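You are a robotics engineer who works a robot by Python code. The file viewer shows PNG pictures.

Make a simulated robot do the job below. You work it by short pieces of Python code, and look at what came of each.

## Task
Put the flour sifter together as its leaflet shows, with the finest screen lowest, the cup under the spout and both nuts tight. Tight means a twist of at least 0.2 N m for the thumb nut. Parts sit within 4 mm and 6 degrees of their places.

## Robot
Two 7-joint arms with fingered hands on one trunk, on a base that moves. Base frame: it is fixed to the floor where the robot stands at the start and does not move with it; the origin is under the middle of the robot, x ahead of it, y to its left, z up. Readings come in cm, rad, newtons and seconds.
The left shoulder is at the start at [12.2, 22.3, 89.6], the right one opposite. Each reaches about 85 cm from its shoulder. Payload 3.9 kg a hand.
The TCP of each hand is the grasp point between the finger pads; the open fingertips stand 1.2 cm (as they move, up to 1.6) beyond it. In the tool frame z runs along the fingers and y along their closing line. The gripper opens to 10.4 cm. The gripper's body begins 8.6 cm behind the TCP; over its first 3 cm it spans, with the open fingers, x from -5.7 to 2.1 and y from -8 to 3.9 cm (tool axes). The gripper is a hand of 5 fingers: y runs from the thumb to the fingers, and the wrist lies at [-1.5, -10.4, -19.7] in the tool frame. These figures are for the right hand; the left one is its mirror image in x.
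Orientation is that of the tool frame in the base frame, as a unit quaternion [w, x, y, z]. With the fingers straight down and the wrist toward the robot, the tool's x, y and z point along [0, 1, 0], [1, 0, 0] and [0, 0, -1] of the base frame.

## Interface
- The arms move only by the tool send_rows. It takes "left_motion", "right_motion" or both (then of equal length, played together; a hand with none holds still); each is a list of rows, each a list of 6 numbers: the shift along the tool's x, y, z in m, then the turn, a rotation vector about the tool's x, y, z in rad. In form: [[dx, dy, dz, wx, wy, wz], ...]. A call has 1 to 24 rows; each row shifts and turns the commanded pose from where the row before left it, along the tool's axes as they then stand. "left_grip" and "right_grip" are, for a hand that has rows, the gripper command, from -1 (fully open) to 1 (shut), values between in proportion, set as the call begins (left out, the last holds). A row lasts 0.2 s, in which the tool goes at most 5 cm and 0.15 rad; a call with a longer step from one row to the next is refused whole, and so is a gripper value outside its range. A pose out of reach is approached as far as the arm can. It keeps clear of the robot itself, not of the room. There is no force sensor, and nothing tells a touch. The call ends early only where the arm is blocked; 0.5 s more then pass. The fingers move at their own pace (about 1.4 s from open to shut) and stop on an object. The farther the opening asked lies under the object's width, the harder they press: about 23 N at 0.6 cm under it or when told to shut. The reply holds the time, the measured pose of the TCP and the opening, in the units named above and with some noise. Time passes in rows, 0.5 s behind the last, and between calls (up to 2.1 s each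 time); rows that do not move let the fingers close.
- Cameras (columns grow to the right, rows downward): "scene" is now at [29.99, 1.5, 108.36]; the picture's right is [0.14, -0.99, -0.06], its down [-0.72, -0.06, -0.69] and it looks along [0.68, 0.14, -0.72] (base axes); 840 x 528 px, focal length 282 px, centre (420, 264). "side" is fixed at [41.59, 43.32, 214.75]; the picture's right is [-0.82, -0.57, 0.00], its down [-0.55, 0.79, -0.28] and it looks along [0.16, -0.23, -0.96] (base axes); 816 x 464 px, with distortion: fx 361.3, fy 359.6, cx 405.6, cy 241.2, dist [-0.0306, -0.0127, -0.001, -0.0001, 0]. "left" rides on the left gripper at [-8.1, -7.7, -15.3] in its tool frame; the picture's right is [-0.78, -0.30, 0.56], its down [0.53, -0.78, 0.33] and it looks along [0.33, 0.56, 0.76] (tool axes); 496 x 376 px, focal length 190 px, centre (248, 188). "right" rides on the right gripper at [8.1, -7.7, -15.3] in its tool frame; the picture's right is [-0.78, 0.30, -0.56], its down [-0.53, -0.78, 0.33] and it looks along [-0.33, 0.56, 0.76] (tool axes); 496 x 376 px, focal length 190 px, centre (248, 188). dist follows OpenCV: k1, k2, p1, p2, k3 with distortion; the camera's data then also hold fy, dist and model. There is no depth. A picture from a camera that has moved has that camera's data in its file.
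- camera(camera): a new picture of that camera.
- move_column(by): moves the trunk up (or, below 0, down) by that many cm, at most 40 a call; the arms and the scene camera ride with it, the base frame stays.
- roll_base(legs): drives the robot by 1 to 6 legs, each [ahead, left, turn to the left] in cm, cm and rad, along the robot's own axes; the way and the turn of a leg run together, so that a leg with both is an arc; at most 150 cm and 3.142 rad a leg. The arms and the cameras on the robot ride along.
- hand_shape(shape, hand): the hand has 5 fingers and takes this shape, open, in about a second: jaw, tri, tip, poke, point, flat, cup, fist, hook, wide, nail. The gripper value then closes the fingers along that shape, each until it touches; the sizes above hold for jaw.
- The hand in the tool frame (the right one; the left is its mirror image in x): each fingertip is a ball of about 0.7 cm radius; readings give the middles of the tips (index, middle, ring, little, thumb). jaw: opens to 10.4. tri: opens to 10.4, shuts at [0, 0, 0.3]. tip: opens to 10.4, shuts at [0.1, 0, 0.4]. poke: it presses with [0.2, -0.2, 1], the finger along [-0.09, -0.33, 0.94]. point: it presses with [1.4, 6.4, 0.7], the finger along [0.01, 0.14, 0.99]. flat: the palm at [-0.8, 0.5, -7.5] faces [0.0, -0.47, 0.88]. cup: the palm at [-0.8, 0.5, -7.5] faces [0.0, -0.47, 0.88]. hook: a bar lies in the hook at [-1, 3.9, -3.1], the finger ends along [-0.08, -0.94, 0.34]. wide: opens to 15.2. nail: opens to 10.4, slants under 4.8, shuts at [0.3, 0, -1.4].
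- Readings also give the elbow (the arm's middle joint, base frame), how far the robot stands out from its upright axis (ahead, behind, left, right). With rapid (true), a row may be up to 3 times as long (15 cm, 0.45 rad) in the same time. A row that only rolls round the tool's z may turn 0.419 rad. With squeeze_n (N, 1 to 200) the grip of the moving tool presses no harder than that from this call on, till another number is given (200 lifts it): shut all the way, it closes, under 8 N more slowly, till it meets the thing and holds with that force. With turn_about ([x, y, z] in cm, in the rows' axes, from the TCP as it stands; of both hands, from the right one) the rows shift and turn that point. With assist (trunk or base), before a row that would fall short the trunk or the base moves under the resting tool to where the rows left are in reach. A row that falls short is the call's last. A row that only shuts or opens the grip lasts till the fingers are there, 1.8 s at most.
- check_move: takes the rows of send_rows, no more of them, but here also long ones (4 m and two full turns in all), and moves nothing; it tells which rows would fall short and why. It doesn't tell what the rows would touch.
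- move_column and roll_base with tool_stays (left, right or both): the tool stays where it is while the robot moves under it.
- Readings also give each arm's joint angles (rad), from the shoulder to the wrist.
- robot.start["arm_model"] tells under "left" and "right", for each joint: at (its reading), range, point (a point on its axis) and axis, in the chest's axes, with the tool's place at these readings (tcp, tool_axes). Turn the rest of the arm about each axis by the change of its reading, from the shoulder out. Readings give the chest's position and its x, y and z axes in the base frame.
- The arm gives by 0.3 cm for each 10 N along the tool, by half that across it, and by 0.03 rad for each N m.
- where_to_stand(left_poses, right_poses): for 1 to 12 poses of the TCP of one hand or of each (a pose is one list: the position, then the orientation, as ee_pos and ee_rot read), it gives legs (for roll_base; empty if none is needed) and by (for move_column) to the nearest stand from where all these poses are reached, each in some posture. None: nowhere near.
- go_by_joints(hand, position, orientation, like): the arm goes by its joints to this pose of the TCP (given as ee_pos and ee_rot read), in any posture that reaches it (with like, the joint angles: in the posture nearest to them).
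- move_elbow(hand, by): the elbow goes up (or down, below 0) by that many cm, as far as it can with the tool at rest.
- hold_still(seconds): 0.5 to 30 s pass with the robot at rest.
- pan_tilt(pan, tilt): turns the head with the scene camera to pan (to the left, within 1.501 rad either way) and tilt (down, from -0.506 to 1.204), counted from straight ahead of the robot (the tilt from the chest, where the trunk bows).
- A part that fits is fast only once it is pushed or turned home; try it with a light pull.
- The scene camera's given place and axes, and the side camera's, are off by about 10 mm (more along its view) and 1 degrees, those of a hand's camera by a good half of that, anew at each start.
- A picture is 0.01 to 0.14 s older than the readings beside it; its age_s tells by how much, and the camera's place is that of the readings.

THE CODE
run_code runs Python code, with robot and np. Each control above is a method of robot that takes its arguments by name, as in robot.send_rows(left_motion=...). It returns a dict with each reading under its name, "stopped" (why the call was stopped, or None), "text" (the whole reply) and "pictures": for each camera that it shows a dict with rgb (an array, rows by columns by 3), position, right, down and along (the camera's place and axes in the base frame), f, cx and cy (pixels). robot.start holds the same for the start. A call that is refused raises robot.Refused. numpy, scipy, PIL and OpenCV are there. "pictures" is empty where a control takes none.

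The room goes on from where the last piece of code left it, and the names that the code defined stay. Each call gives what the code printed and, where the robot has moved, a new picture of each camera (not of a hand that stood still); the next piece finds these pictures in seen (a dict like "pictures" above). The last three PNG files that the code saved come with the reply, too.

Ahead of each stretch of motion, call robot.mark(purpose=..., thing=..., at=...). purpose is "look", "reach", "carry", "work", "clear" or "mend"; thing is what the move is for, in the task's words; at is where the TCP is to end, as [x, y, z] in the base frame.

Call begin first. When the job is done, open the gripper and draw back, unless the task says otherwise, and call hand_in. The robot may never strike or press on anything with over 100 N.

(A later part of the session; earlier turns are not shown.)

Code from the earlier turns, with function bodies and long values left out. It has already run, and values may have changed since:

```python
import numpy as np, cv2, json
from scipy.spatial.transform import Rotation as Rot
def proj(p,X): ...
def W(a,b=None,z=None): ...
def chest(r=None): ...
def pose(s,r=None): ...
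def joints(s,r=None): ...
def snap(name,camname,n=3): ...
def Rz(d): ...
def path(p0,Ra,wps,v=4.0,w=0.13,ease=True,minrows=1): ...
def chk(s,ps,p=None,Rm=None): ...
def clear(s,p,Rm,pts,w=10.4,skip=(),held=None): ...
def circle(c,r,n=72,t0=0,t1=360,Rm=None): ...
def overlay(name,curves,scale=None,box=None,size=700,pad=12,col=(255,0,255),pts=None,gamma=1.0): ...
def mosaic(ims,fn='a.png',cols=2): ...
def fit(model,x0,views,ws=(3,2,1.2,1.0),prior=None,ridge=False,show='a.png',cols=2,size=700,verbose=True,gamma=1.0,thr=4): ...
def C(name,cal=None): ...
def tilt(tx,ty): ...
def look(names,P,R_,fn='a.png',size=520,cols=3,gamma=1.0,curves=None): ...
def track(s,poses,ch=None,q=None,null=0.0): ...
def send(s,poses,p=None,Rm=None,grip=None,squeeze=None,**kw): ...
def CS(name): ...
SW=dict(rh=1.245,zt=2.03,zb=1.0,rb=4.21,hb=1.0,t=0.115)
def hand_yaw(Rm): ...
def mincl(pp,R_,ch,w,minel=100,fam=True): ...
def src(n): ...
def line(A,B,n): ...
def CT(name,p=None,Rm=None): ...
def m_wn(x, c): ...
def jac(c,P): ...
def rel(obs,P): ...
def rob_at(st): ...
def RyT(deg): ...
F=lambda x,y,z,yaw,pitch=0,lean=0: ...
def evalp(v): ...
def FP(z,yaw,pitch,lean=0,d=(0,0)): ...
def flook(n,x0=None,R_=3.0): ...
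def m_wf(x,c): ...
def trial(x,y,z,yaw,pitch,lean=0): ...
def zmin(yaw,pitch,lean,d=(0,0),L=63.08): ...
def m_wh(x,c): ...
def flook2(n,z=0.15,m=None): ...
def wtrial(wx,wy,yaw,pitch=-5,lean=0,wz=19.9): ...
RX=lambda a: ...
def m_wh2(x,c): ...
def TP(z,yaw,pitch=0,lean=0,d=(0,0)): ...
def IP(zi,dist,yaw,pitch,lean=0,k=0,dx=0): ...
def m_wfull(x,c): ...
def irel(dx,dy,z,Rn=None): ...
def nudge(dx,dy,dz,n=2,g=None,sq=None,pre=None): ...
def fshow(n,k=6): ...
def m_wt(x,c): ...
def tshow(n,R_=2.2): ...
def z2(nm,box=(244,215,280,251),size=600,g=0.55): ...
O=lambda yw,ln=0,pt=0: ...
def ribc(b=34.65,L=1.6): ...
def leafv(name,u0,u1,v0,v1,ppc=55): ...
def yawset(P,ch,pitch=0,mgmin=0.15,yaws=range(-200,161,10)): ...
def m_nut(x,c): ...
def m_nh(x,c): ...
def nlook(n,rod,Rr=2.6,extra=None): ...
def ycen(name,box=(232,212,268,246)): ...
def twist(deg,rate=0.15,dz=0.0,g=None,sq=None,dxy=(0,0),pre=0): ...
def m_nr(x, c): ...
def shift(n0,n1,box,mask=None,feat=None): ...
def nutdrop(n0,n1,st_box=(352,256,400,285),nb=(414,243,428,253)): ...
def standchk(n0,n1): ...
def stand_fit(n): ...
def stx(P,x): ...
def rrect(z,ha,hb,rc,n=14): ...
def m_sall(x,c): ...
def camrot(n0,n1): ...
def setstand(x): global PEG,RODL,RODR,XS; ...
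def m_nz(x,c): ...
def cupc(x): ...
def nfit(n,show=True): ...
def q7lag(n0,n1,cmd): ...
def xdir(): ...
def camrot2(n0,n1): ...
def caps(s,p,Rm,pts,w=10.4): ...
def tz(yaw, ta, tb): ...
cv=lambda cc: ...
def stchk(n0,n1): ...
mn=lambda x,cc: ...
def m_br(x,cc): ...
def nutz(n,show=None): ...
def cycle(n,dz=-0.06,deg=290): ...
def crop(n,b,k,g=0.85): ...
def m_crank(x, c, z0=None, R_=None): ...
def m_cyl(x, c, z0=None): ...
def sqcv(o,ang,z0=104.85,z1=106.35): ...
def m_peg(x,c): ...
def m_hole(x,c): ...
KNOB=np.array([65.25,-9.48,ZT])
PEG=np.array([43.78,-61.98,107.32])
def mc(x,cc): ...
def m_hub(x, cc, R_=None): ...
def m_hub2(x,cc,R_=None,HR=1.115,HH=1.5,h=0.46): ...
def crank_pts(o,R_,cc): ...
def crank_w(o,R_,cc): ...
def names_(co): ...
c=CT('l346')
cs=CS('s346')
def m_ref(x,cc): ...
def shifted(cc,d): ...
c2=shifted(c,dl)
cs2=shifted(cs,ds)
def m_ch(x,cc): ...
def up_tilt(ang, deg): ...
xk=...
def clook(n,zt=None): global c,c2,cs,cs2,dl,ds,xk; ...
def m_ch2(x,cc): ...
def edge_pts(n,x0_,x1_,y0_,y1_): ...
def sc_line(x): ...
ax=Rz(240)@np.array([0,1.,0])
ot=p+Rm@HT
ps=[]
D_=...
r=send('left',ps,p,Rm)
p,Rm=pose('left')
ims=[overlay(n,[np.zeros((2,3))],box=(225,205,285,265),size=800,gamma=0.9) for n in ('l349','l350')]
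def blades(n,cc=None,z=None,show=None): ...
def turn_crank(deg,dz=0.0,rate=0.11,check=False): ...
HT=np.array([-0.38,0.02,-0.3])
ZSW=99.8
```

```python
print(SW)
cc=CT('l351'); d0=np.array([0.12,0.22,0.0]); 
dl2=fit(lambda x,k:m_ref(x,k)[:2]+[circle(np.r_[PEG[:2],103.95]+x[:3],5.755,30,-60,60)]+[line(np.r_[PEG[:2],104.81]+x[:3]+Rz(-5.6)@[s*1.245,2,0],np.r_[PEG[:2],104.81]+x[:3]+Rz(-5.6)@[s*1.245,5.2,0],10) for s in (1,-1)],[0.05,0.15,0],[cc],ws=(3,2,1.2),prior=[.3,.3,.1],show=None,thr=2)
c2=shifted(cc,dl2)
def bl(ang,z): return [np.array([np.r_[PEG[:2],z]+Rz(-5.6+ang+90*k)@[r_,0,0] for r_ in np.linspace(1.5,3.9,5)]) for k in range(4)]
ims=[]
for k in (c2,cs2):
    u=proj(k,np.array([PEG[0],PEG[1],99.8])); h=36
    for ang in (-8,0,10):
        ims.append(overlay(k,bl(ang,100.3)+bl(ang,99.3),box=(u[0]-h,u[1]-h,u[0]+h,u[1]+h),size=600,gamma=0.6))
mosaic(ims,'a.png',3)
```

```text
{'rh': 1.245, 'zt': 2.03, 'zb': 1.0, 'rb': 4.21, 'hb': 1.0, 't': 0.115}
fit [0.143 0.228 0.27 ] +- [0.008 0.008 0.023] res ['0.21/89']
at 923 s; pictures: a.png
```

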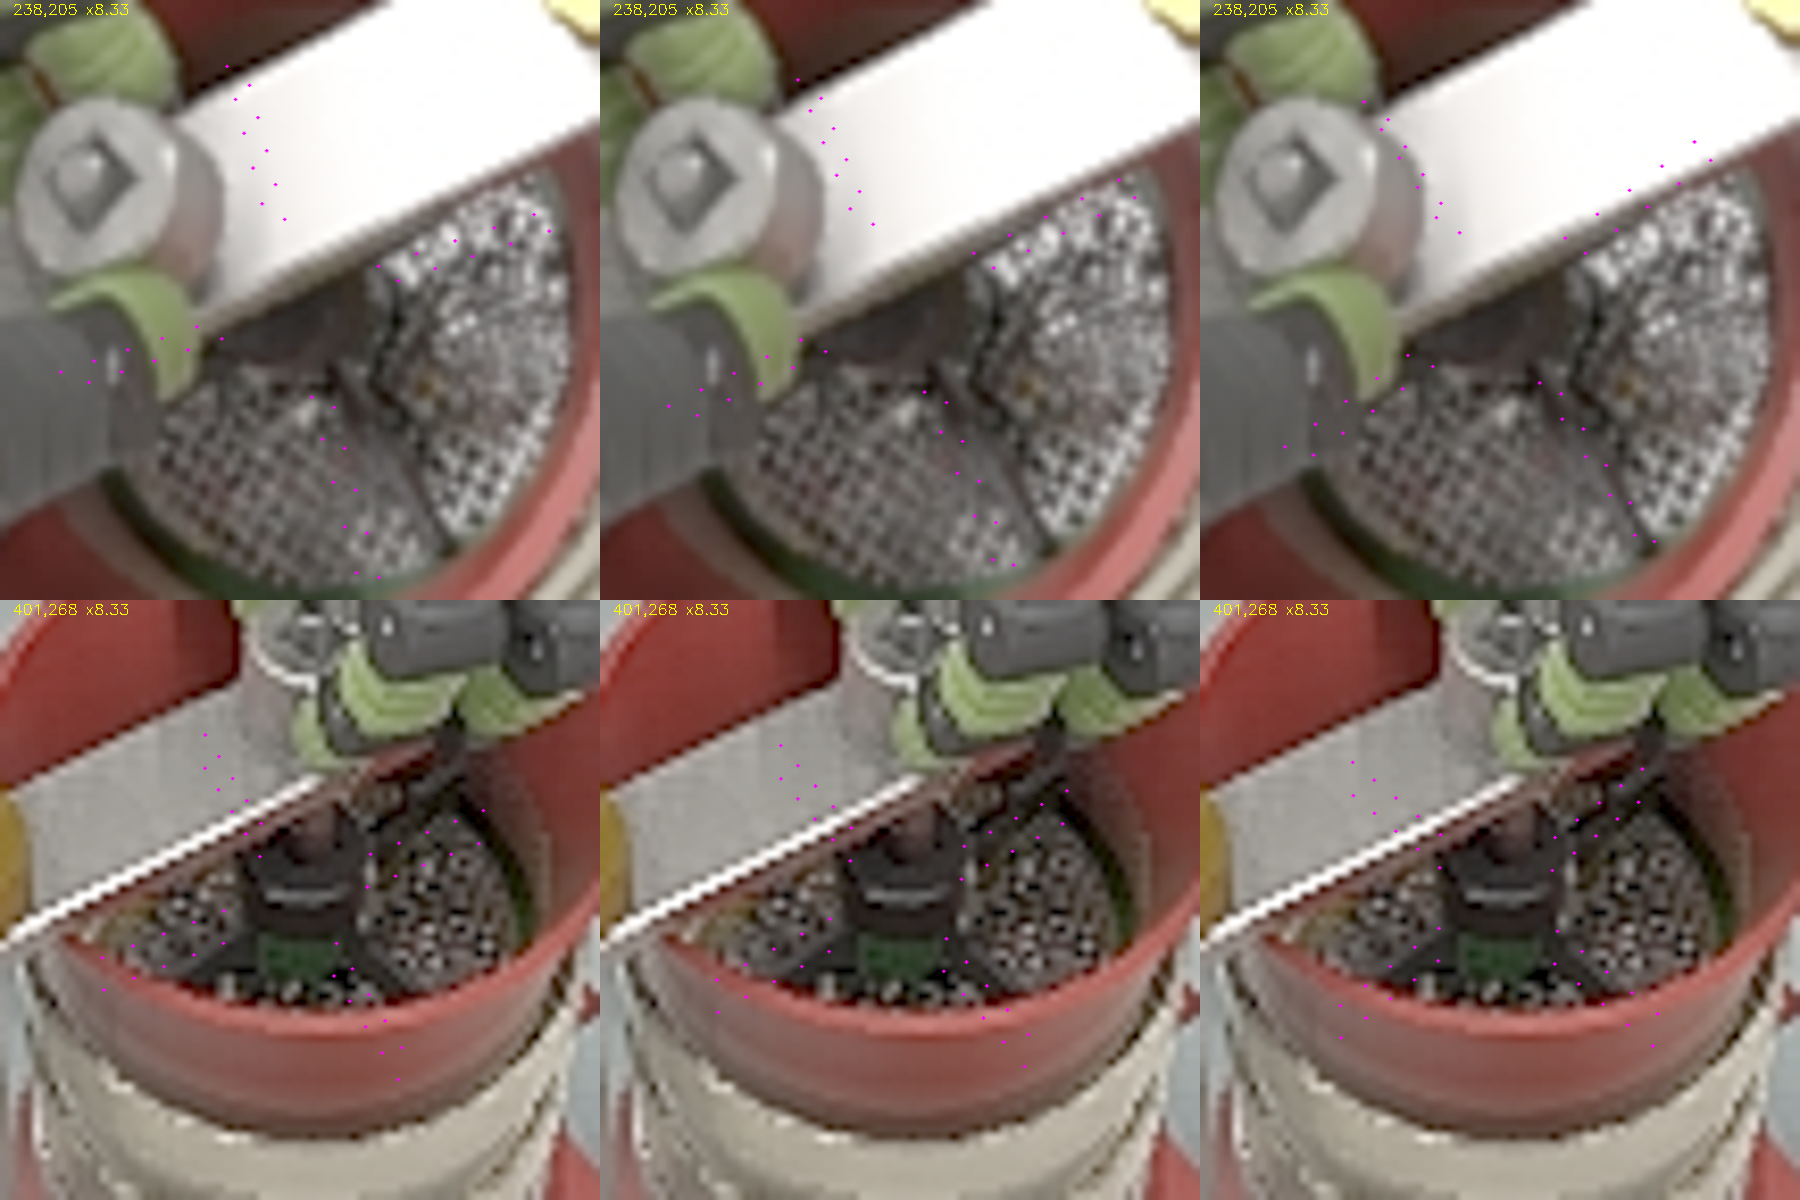

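```python
RKT=pose('left')[1].T@tilt(-1,-1)@Rz(282.5)
turn_crank(-16.5,-0.3); clook(352); print('crank rel bridge %.1f'%(xk[3]-264.4))
print(shift('s351','s352',(385,345,420,405)),shift('s351','s352',(382,288,406,312)),shift('s351','s352',(160,380,265,500)))
ims=[]
for k in (c2,cs2):
    u=proj(k,np.array([PEG[0],PEG[1],101.5])); h=40
    ims.append(overlay(k,bl(0,100.3)+bl(0,99.3),box=(u[0]-h,u[1]-h,u[0]+h,u[1]+h),size=880,gamma=0.6))
mosaic(ims,'b.png',2)
```

```text
None yaw 156.9 [ 43.6  -62.26 105.93] [ 43.56 -62.24 106.03] 1.42 [[-0.86, 1.42, 0.36], [0.93, 1.1, 0.22], [0.04, -1.55, 0.33]] [ 1.95  0.04 -1.77  1.19 -0.56  1.78  1.47]
fit [ 43.749 -62.205 106.398 254.919   1.125  -4.753] +- [0.019 0.01  0.029 0.931 0.92  0.842] res ['0.21/63']
dl [-0.02  0.27 -0.12] ds [ 0.03  0.07 -0.01] top in tool [-0.39  0.02 -0.29] underside-peg [ 0.09 -0.2  -2.42]
crank rel bridge -9.5
[-0.091 -0.011] [-0.272 -0.156] [-0.054 -0.021]
at 925 s; pictures: scene, left, side, a.png, b.png
```

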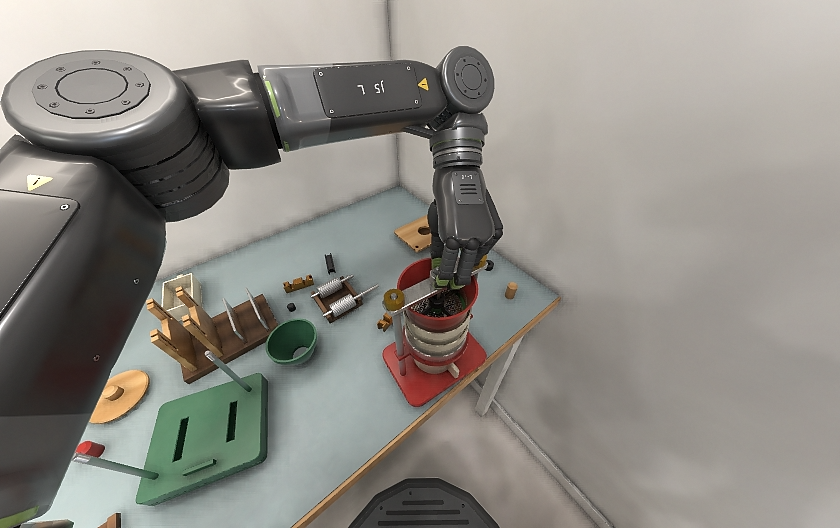

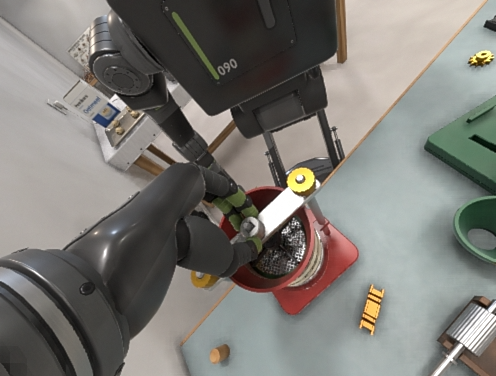

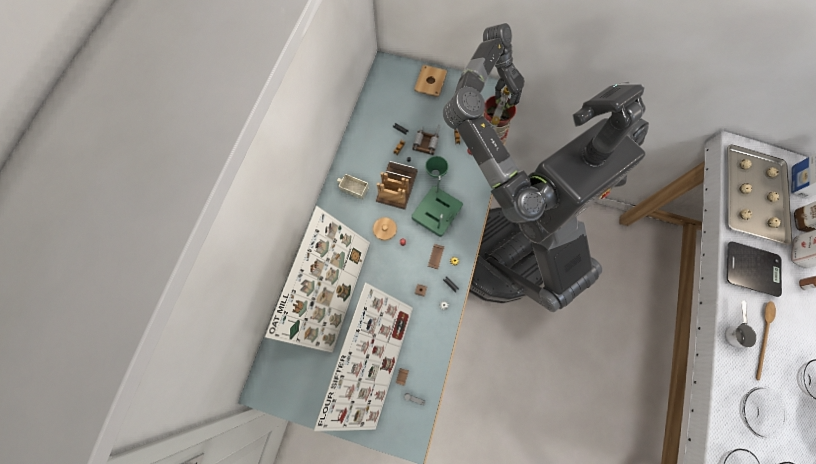

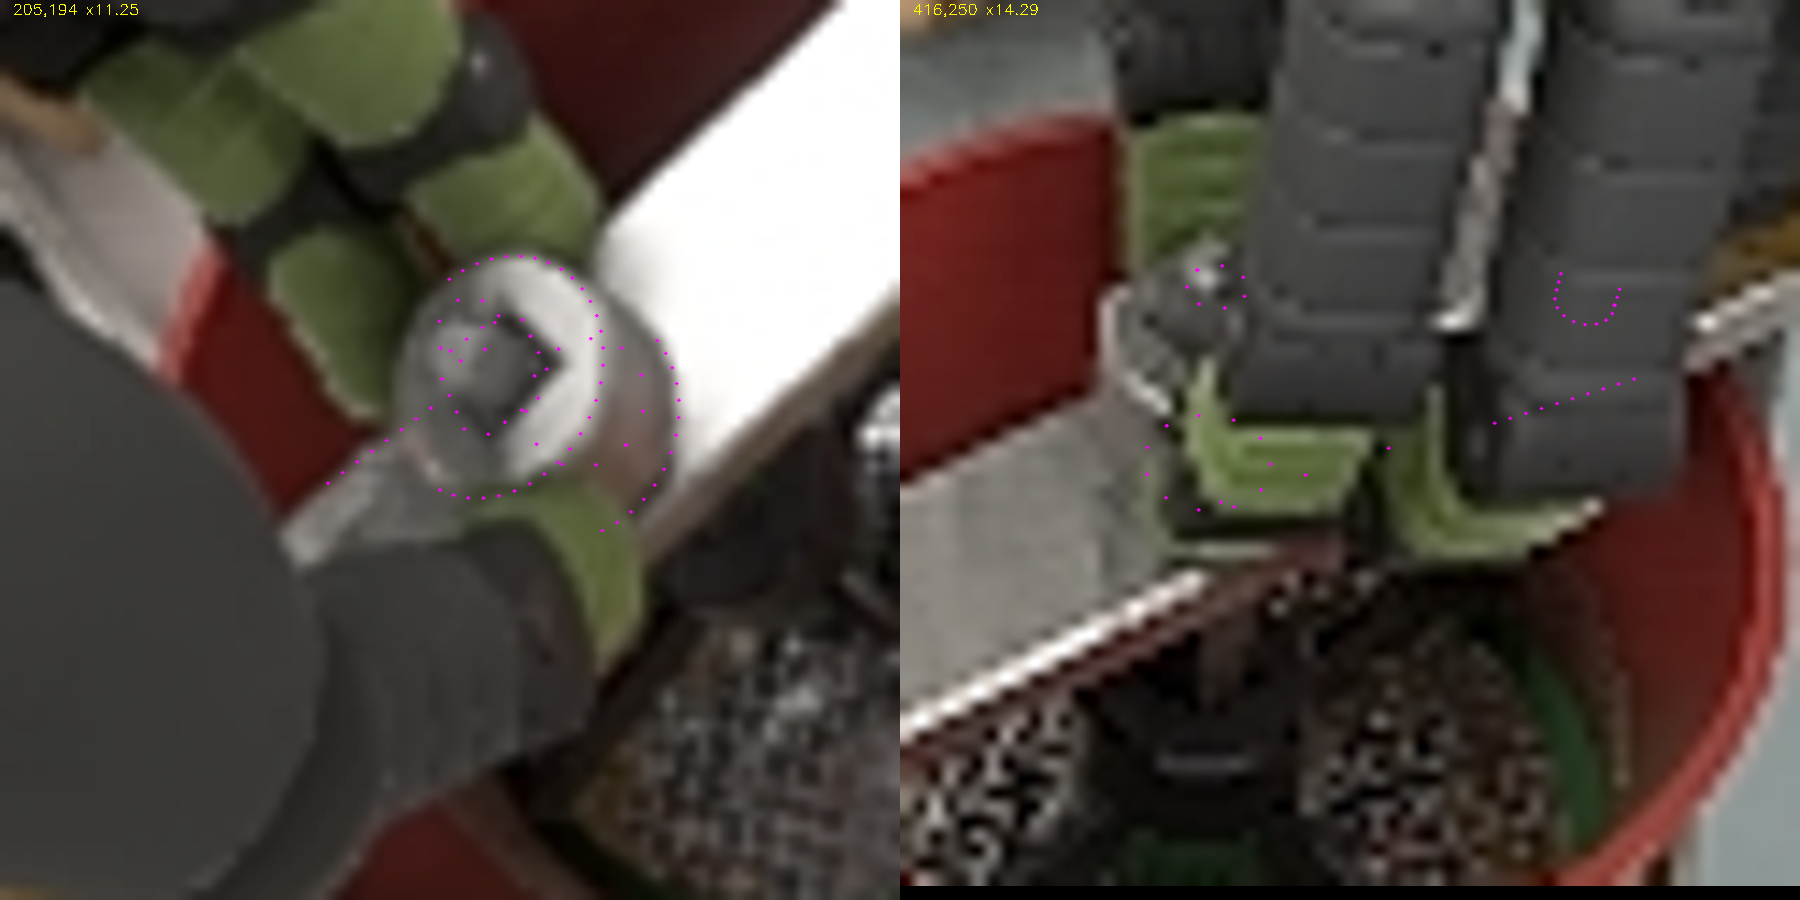

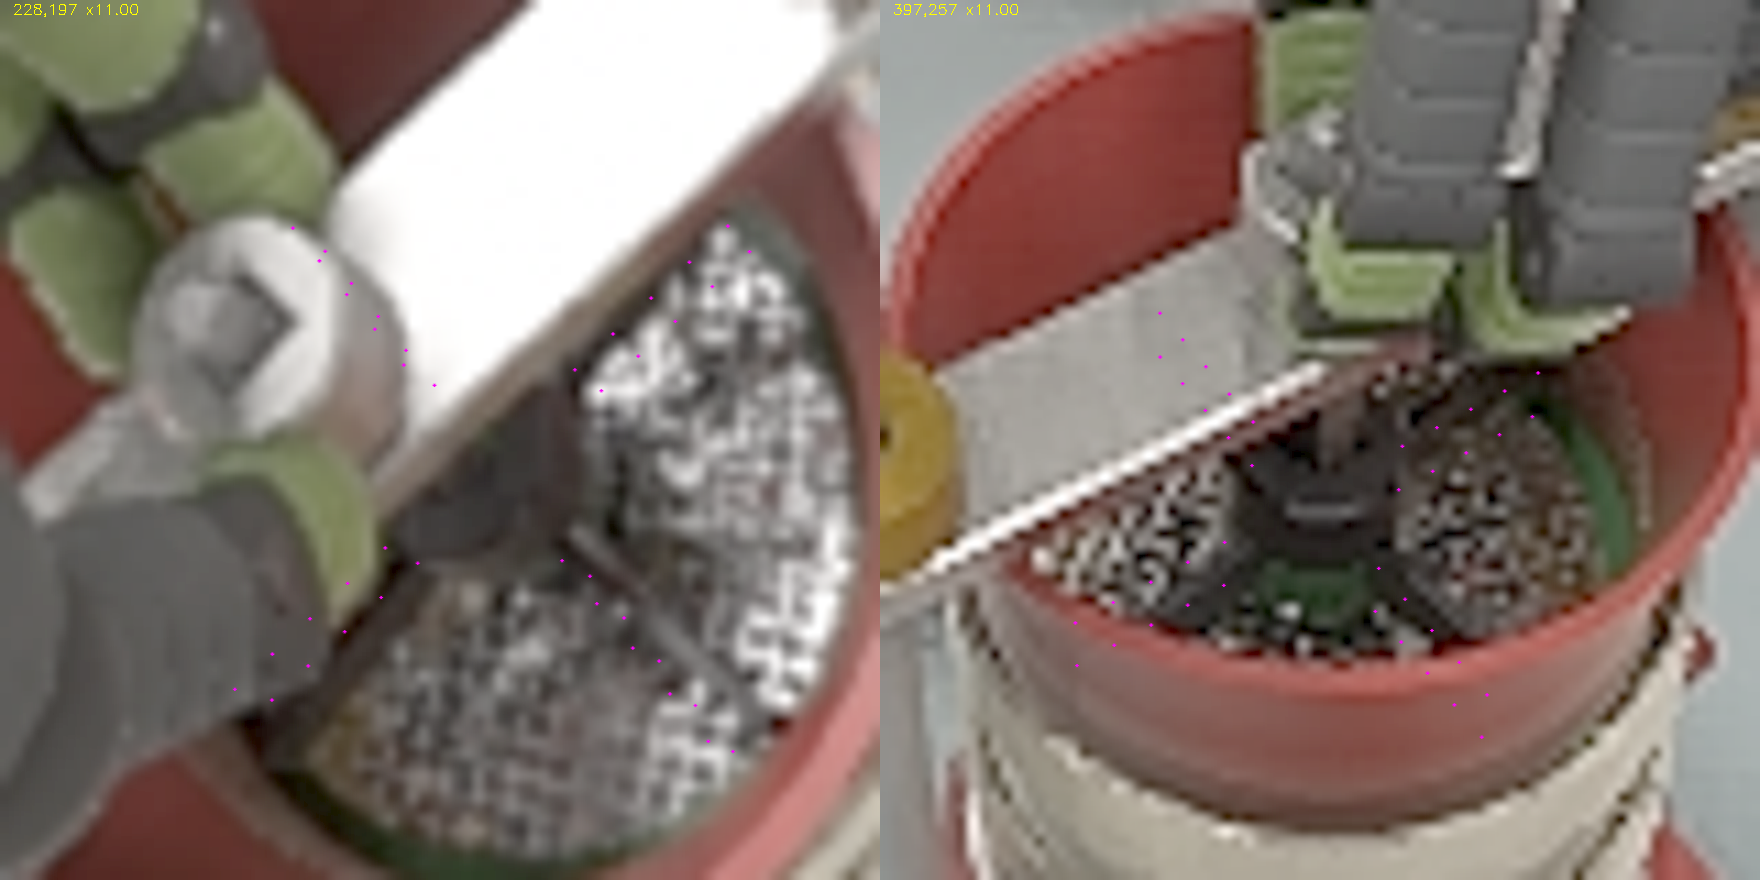

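```python
def topv(cc,z,R_=4.6,ppc=70,gamma=0.7,grid=True):
    u=np.arange(-R_,R_,1/ppc); U,V=np.meshgrid(u,u); Z=Rz(-5.6); P=np.r_[PEG[:2],z]+U[...,None]*(-Z[:,1])+V[...,None]*(-Z[:,0])
    uv=proj(cc,P.reshape(-1,3)).reshape(*U.shape,2).astype(np.float32)-0.5
    im=cv2.remap(cc['rgb'],uv[...,0],uv[...,1],cv2.INTER_CUBIC); im=np.clip(255*(im/255.)**gamma,0,255).astype(np.uint8); m=len(u)//2
    if grid:
        im[m,::8]=(255,0,255); im[::8,m]=(255,0,255)
    return im
c351=shifted(CT('l351',*(lambda: (np.array([43.68,-62.26,106.33]),None))()) if False else C('l351'),[0.12,0.22,0.0])
mosaic([topv(c2,106.45,2.2,140),topv(c2,105.4,4.4,70),topv(c2,100.3,4.4,70),topv(c351,106.8,2.2,140),topv(c351,105.7,4.4,70),topv(c351,100.3,4.4,70)],'a.png',3)
```

```text
at 925 s; pictures: a.png
```

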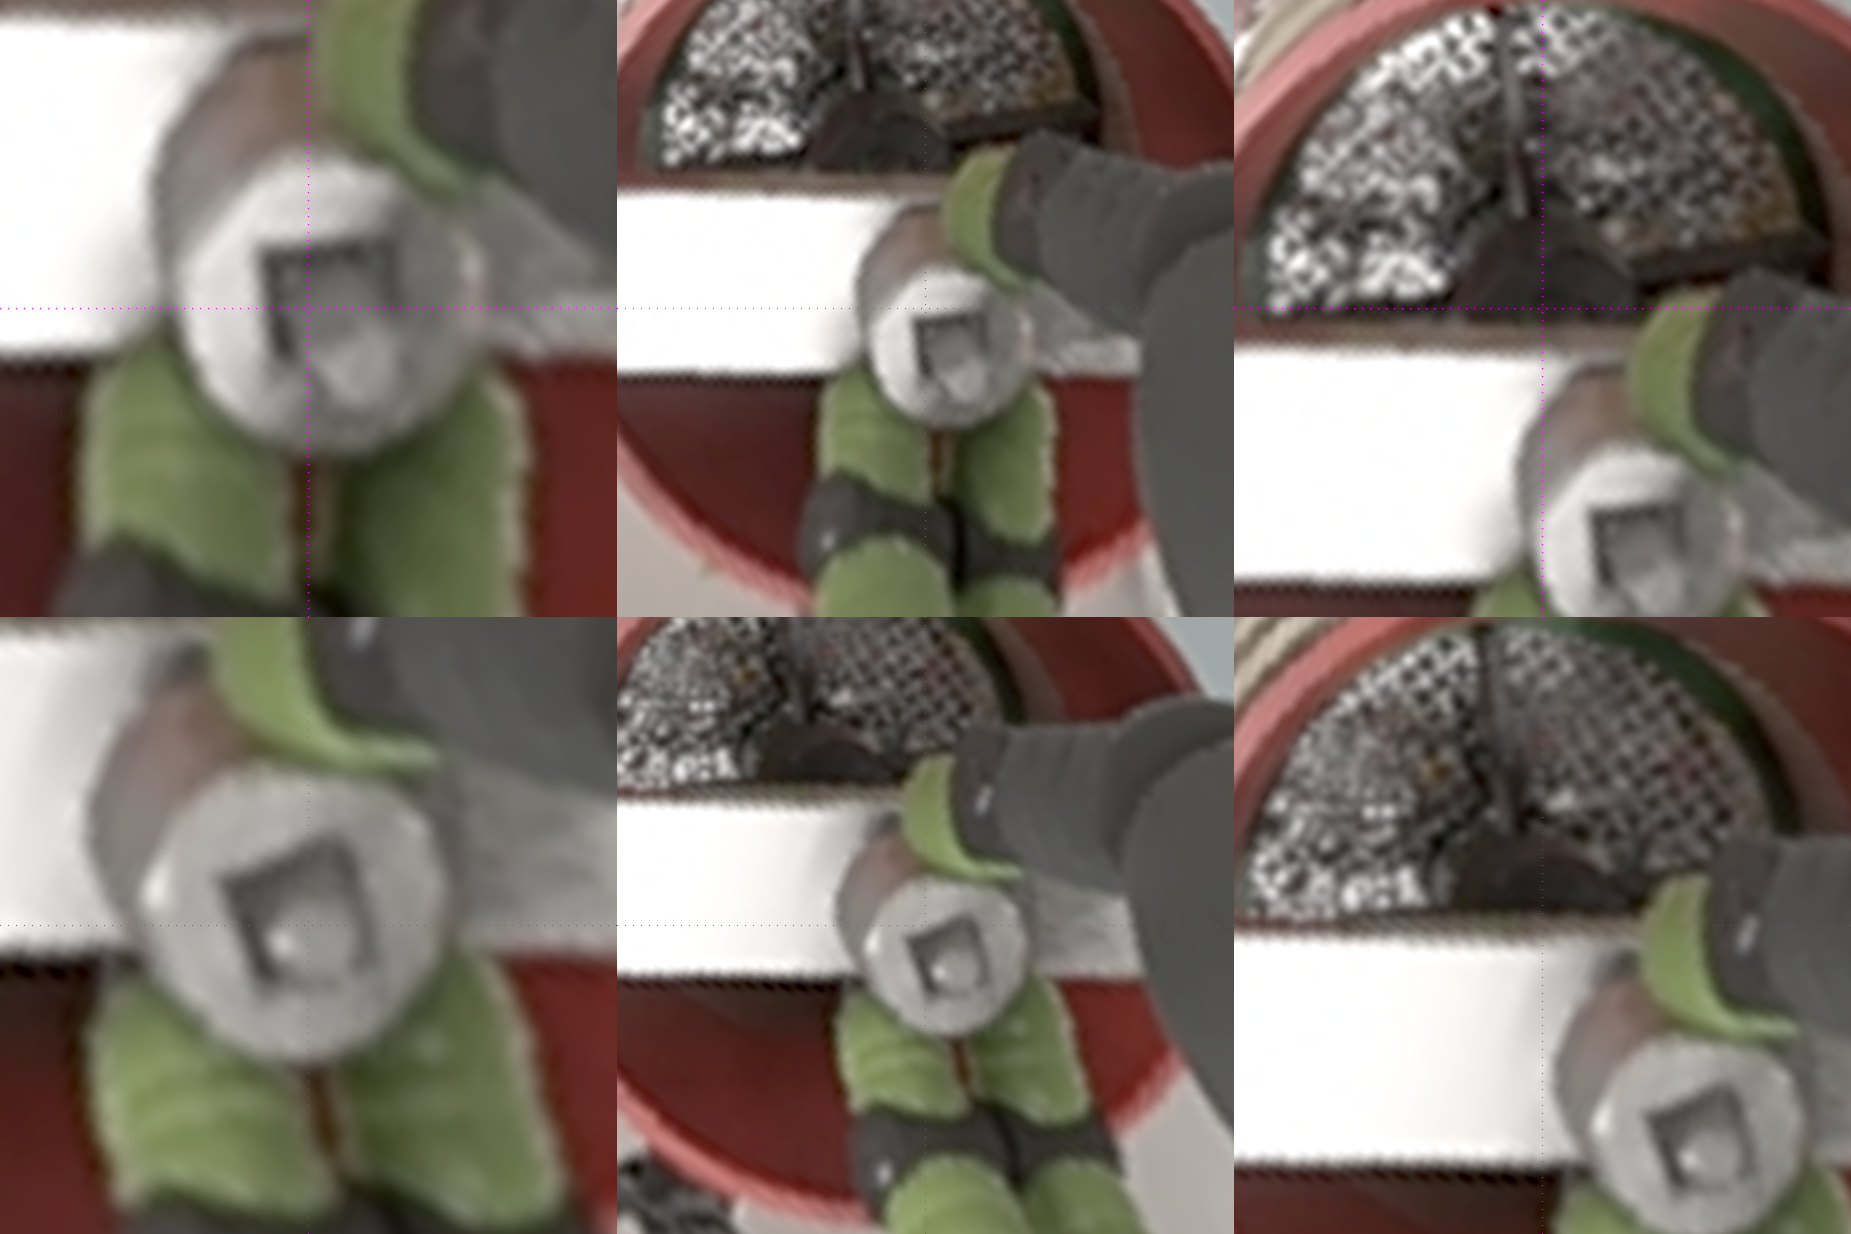

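```python
def m_ref2(x,k):
    d=np.array(x[:3]); out=m_ref(x,k)[:2]+[circle(np.r_[PEG[:2],103.95]+d,5.755,30,-50,50)]
    return out+[line(np.r_[PEG[:2],104.81]+d+Rz(-5.6)@[s*1.245,2,0],np.r_[PEG[:2],104.81]+d+Rz(-5.6)@[s*1.245,5.2,0],10) for s in (1,-1)]
def tlook(n,zh=106.45):
    global c,cs,c2,cs2
    snap('s%d'%n,'scene',12); snap('l%d'%n,'left',16); c=CT('l%d'%n); cs=CS('s%d'%n)
    d=fit(m_ref2,[0.05,0.2,0],[c],ws=(3,2,1.2),prior=[.3,.3,.1],show=None,thr=2); c2=shifted(c,d); cs2=shifted(cs,[0.03,0.05,-0.02])
    mosaic([topv(c2,zh,2.2,160),topv(c2,100.3,4.4,80),topv(cs2,100.3,4.4,80)],'a.png',3)
turn_crank(-21,-0.05); tlook(353)
print(shift('s352','s353',(385,345,420,405)),shift('s352','s353',(382,288,406,312)),shift('s352','s353',(160,380,265,500)))
```

```text
None yaw 136.3 [ 43.72 -62.22 105.83] [ 43.47 -62.18 105.88] 1.42 [[-0.86, 1.42, 0.36], [0.93, 1.1, 0.22], [0.04, -1.55, 0.33]] [ 1.91 -0.05 -1.7   1.13 -0.7   1.98  1.23]
fit [ 0.144  0.294 -0.345] +- [0.013 0.013 0.029] res ['0.26/77']
[-0.086 -0.284] [-0.254 -0.517] [-0.478 -0.187]
at 926 s; pictures: scene, left, side
```

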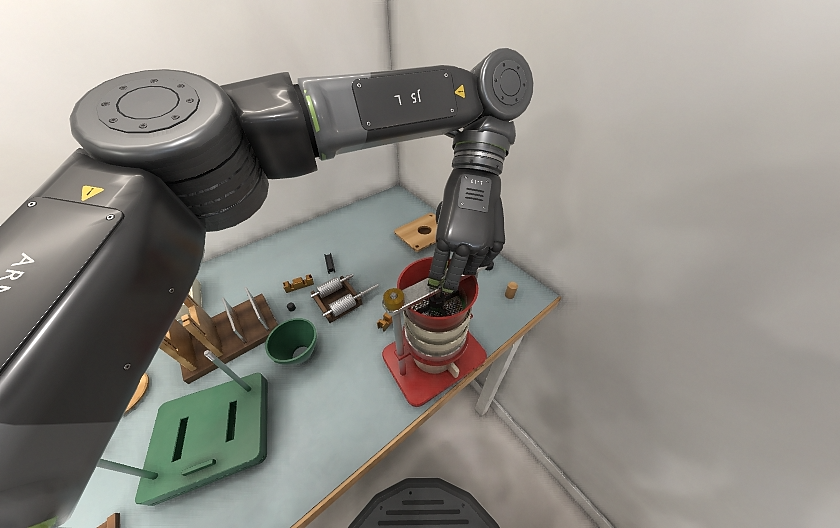

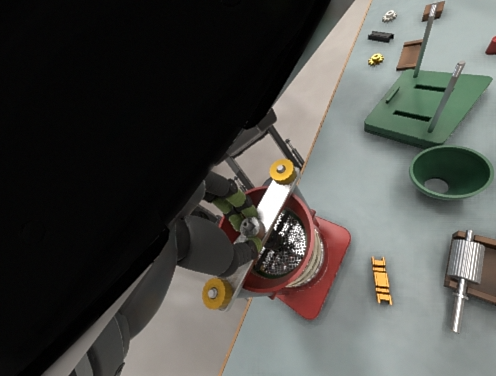

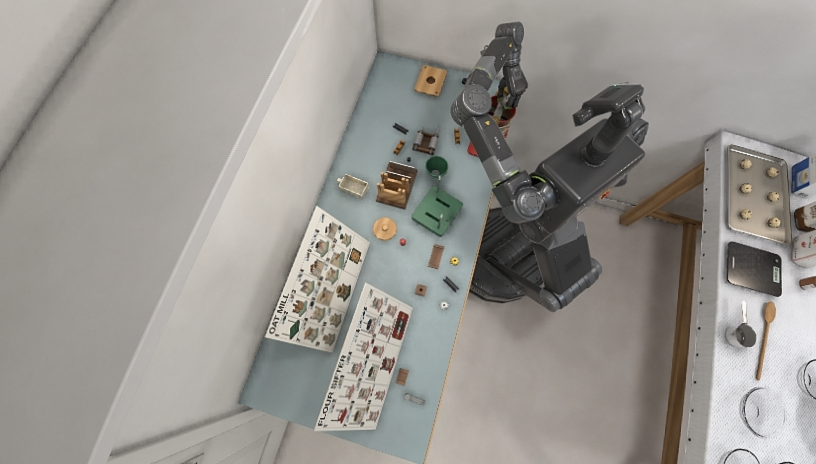

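```python
mosaic([topv(c2,106.45,2.2,130),topv(c2,100.3,4.4,65),topv(cs2,100.3,4.4,65)],'b.png',3); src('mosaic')
```

```text
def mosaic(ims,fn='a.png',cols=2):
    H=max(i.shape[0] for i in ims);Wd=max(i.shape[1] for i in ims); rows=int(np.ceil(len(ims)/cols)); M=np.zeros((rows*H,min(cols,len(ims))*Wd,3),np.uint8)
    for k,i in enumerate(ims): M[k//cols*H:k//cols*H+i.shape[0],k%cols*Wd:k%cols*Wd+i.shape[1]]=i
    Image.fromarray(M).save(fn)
at 926 s; pictures: b.png
```

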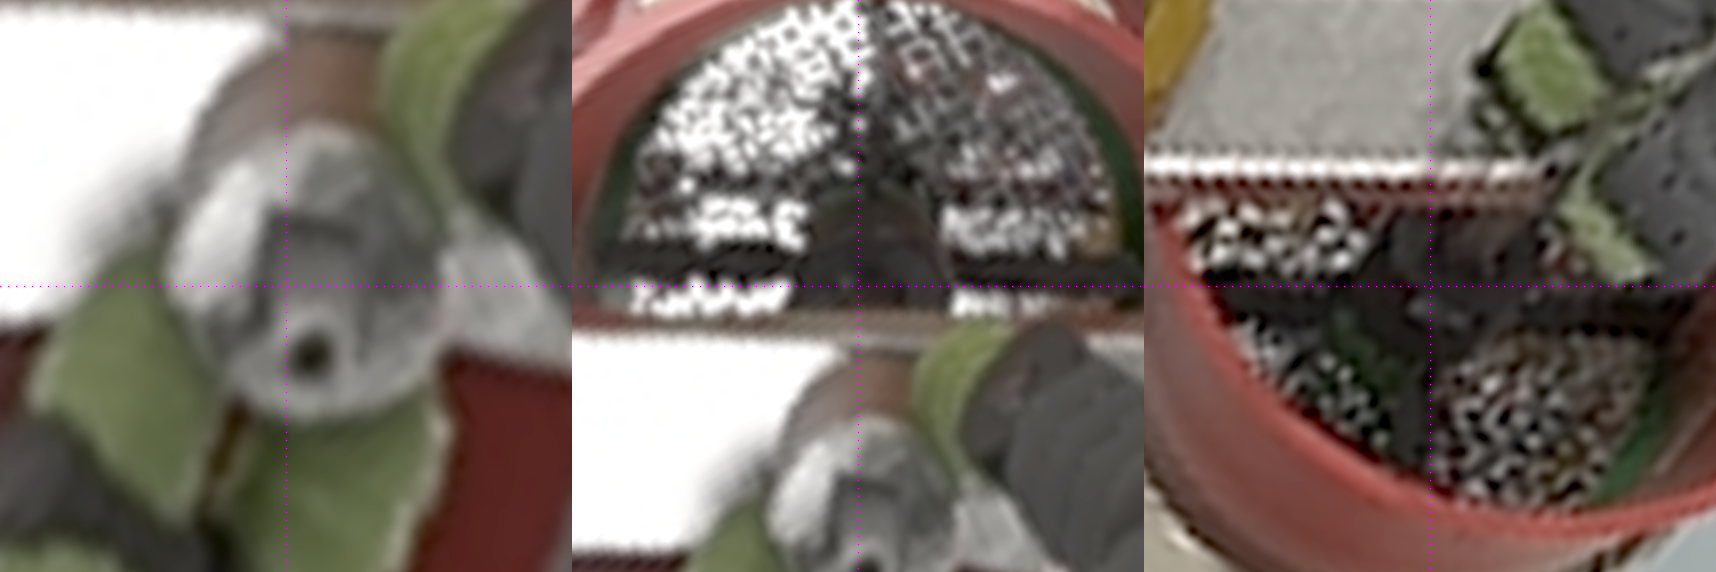

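```python
turn_crank(12.5,-0.08)
snap('s354','scene',12); snap('l354','left',16); c=CT('l354'); cs=CS('s354')
d=fit(m_ref2,[0.05,0.2,0],[c],ws=(3,2,1.2),prior=[.3,.3,.1],show=None,thr=2); c2=shifted(c,d); cs2=shifted(cs,[0.03,0.05,-0.02])
mosaic([topv(c2,106.4,2.2,130),topv(c2,105.3,3.3,86),topv(c2,100.3,4.4,65)],'b.png',3)
```

```text
None yaw 148.7 [ 43.69 -62.17 105.91] [ 43.8  -62.27 105.75] 1.21 [[-0.89, 1.27, 0.37], [0.99, 0.97, 0.4], [0.07, -1.43, 0.22]] [ 1.92  0.01 -1.7   1.16 -0.64  1.88  1.4 ]
fit [ 0.032  0.323 -0.247] +- [0.013 0.011 0.028] res ['0.31/76']
at 927 s; pictures: scene, left, side, b.png
```

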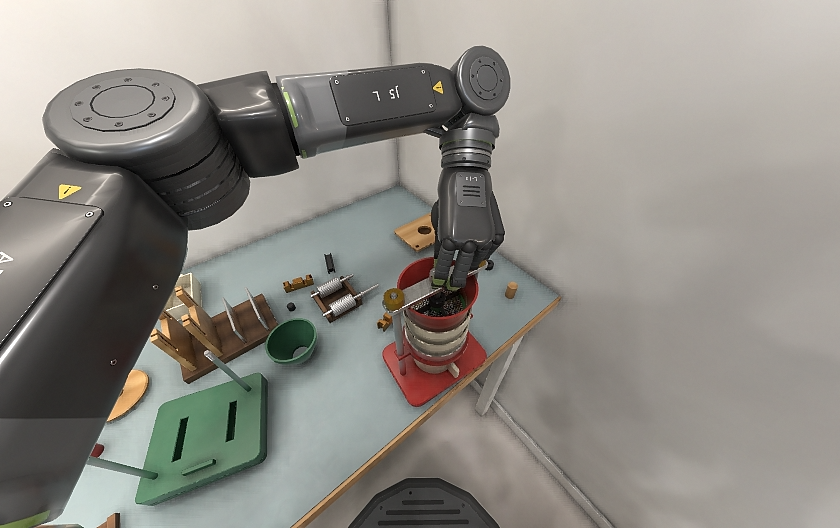

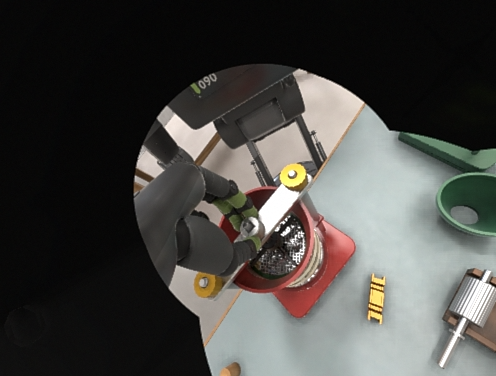

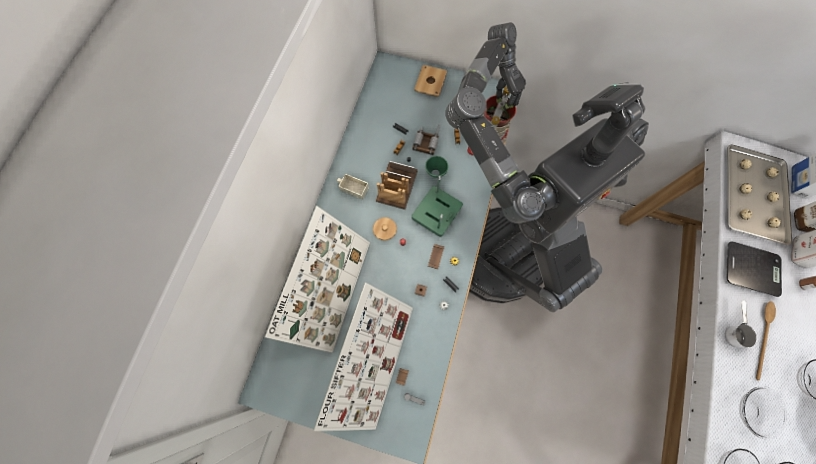

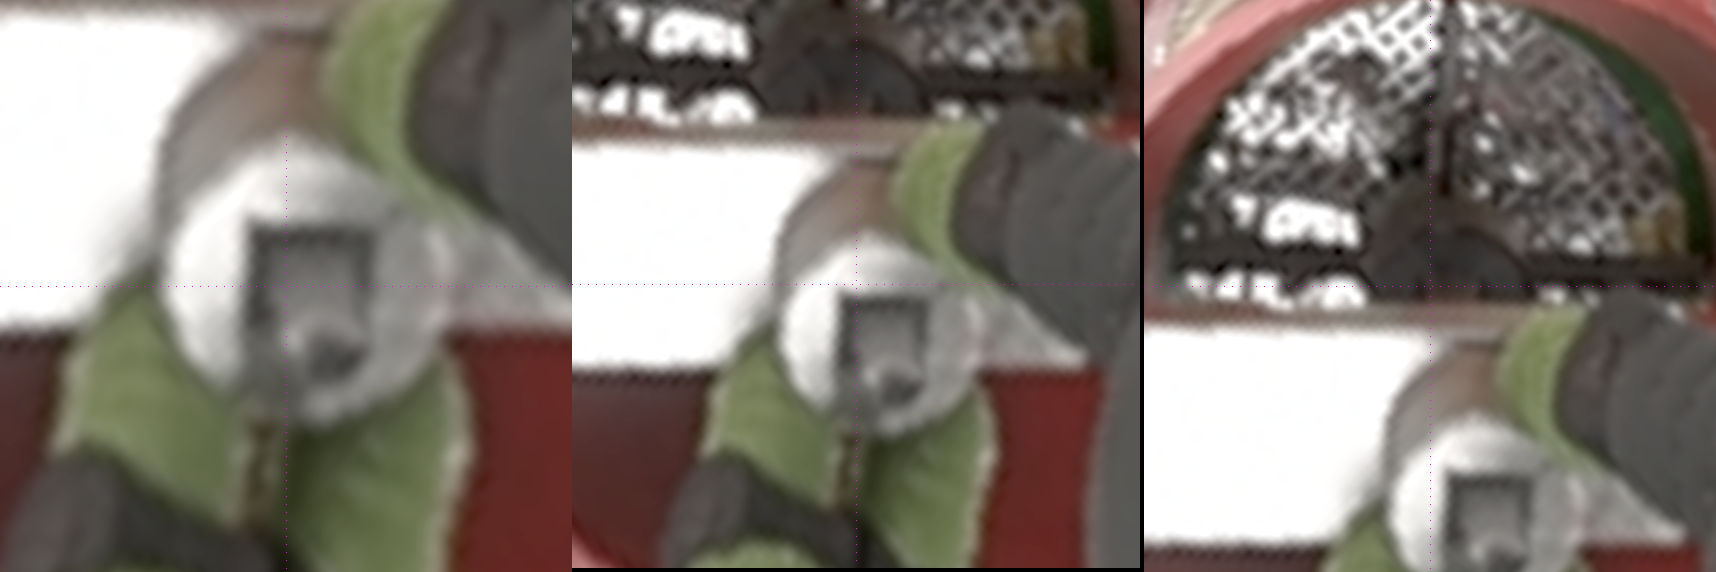

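```python
p,Rm=pose('left'); q=joints('left'); ch=chest()
for yw in (10,20,45,60,75,90):
    print(yw,mincl(KNOB+[0,0,1.75],O(yw),ch,3.4))
for yw in (15,60,75):
    RK=O(yw); pg=KNOB+[0,0,1.75]-RK@[0,0.06,0]
    wps=[(p+[0,0,2.6],Rot.from_rotvec(Rot.from_matrix(O(149)@Rm.T).as_rotvec()*0.5).as_matrix()@Rm),(p+[2.5,2.5,5.0],O(147)),(np.array([59,-45,107]),O(147+(yw-147)*0.4)),(np.array([65,-24,104]),O(147+(yw-147)*0.8)),(pg+[0.2,-1.5,11],RK),(pg+[0,0,4.2],RK)]
    ps=path(p,Rm,wps,v=4,w=0.14); tk=track('left',ps,ch,q); cl_=[clear('left',pp,R_,t[2],3.4,('knob',))[0] for (pp,R_),t in zip(ps,tk)]; print(yw,len(ps),['%.1f %s-%s'%c_ for c_ in cl_]); print(np.array([t[0] for t in tk])[[2,5,8,11,14,-1]].round(2),chk('left',ps))
```

```text
10 (0.89, 0.17, [1.54, 2.12, -2.02, 2.34, -2.62, 0.99, -1.68], [37.0, 11.0, 116.0], '0.4 thumb-knob')
20 (0.83, 0.15, [2.24, 2.36, -2.33, 2.36, -2.66, 1.4, -1.97], [33.0, 9.0, 102.0], '0.4 thumb-knob')
45 (0.84, 0.18, [-0.45, 2.3, -0.62, 2.34, -2.5, 0.88, -0.22], [56.0, -8.0, 133.0], '0.3 thumb-knob')
60 (0.97, 0.23, [1.99, 1.86, -2.33, 2.29, -2.43, 1.74, -0.91], [46.0, 8.0, 111.0], '0.3 thumb-knob')
75 (1.17, 0.3, [0.42, 1.73, -0.92, 2.21, -2.12, 1.6, -0.49], [51.0, 5.0, 119.0], '0.3 thumb-knob')
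90 (1.42, 0.39, [-0.12, 1.78, -0.4, 2.12, -1.91, 1.59, -0.28], [54.0, 3.0, 121.0], '0.2 thumb-knob')
15 22 ['1.1 thumb-shaft', '2.7 ring-shaft', '3.1 ring-rodL', '3.5 ring-rodL', '5.5 ring-rodL', '7.6 little-rodL', '9.5 little-rodL', '12.1 little-rodL', '12.0 ring-grodR', '9.7 ring-grodR', '8.0 ring-grodR', '7.3 ring-grodR', '7.2 thumb-grodR', '6.8 thumb-grodR', '7.6 thumb-grodR', '8.3 index-rack', '8.5 index-rack', '8.4 thumb-grodL', '8.8 wrist-grodL', '8.1 wrist-grodL', '5.6 index-wdisc', '3.8 index-wdisc']
[[ 1.97  0.21 -1.62  1.29 -0.65  1.96  1.23]
 [ 2.16  0.31 -1.96  1.43 -0.68  2.01  0.61]
 [ 2.23  0.48 -2.06  1.68 -0.94  2.01  0.18]
 [ 2.33  0.78 -2.11  2.01 -1.27  2.01 -0.23]
 [ 2.57  1.22 -2.29  2.32 -1.67  2.01 -0.78]
 [ 2.29  2.39 -2.18  2.41 -2.52  1.49 -2.17]] left hand would fall short: row 17, 18, 19, 20 (row 17: joint 3, 6 at its end (1 is at the shoulder); short by 3.9 cm and 0.105 rad; another posture of the arm reaches the last pose; with assist the robot looks for a place from which the rows are in reach)
60 19 ['1.1 thumb-shaft', '2.8 ring-shaft', '3.0 ring-rodL', '4.2 ring-rodL', '7.2 little-rodL', '9.6 little-rodL', '12.5 index-grodR', '9.8 index-grodR', '7.5 ring-grodR', '6.7 ring-grodR', '7.5 thumb-grodR', '7.9 thumb-grodR', '9.1 index-rack', '8.4 thumb-rack', '9.0 thumb-rack', '8.6 wrist-grodL', '7.1 wrist-grodL', '5.3 wrist-grodL', '4.3 wrist-grodL']
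[[ 1.97  0.22 -1.62  1.3  -0.65  1.96  1.23]
 [ 2.14  0.42 -1.96  1.48 -0.72  2.01  0.63]
 [ 2.28  0.68 -2.14  1.78 -0.98  2.01  0.2 ]
 [ 2.55  1.01 -2.4   2.08 -1.32  2.01 -0.23]
 [ 2.61  1.38 -2.57  2.22 -1.8   2.01 -0.62]
 [ 1.19  1.82 -1.52  2.34 -2.24  1.66 -0.83]] left hand would fall short: row 14, 15, 16, 17 (row 14: joint 3, 6 at its end (1 is at the shoulder); short by 3.4 cm and 0.052 rad; another posture of the arm reaches the last pose; with assist the robot looks for a place from which the rows are in reach)
75 19 ['1.1 thumb-shaft', '2.8 ring-shaft', '3.0 ring-rodL', '4.1 ring-rodL', '7.2 little-rodL', '9.4 little-rodL', '12.5 little-bridge', '9.8 index-grodR', '7.5 ring-grodR', '6.6 ring-grodR', '7.7 ring-grodR', '8.3 thumb-grodR', '8.9 thumb-rack', '8.1 thumb-rack', '8.6 thumb-rack', '9.0 wrist-grodL', '7.4 wrist-grodL', '5.9 wrist-grodL', '4.9 index-wdisc']
[[ 1.97  0.23 -1.62  1.3  -0.64  1.95  1.24]
 [ 2.11  0.44 -1.92  1.47 -0.71  2.01  0.71]
 [ 2.27  0.69 -2.13  1.74 -0.92  2.01  0.31]
 [ 2.54  0.98 -2.42  2.01 -1.22  2.01 -0.09]
 [ 2.57  1.32 -2.57  2.15 -1.65  2.01 -0.39]
 [ 1.21  1.74 -1.5   2.26 -2.1   1.8  -0.62]] left hand would fall short: row 14, 15, 16, 17 (row 14: joint 3, 6 at its end (1 is at the shoulder); short by 3.7 cm and 0.052 rad; another posture of the arm reaches the last pose; with assist the robot looks for a place from which the rows are in reach)
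at 927 s; pictures: scene, side
```

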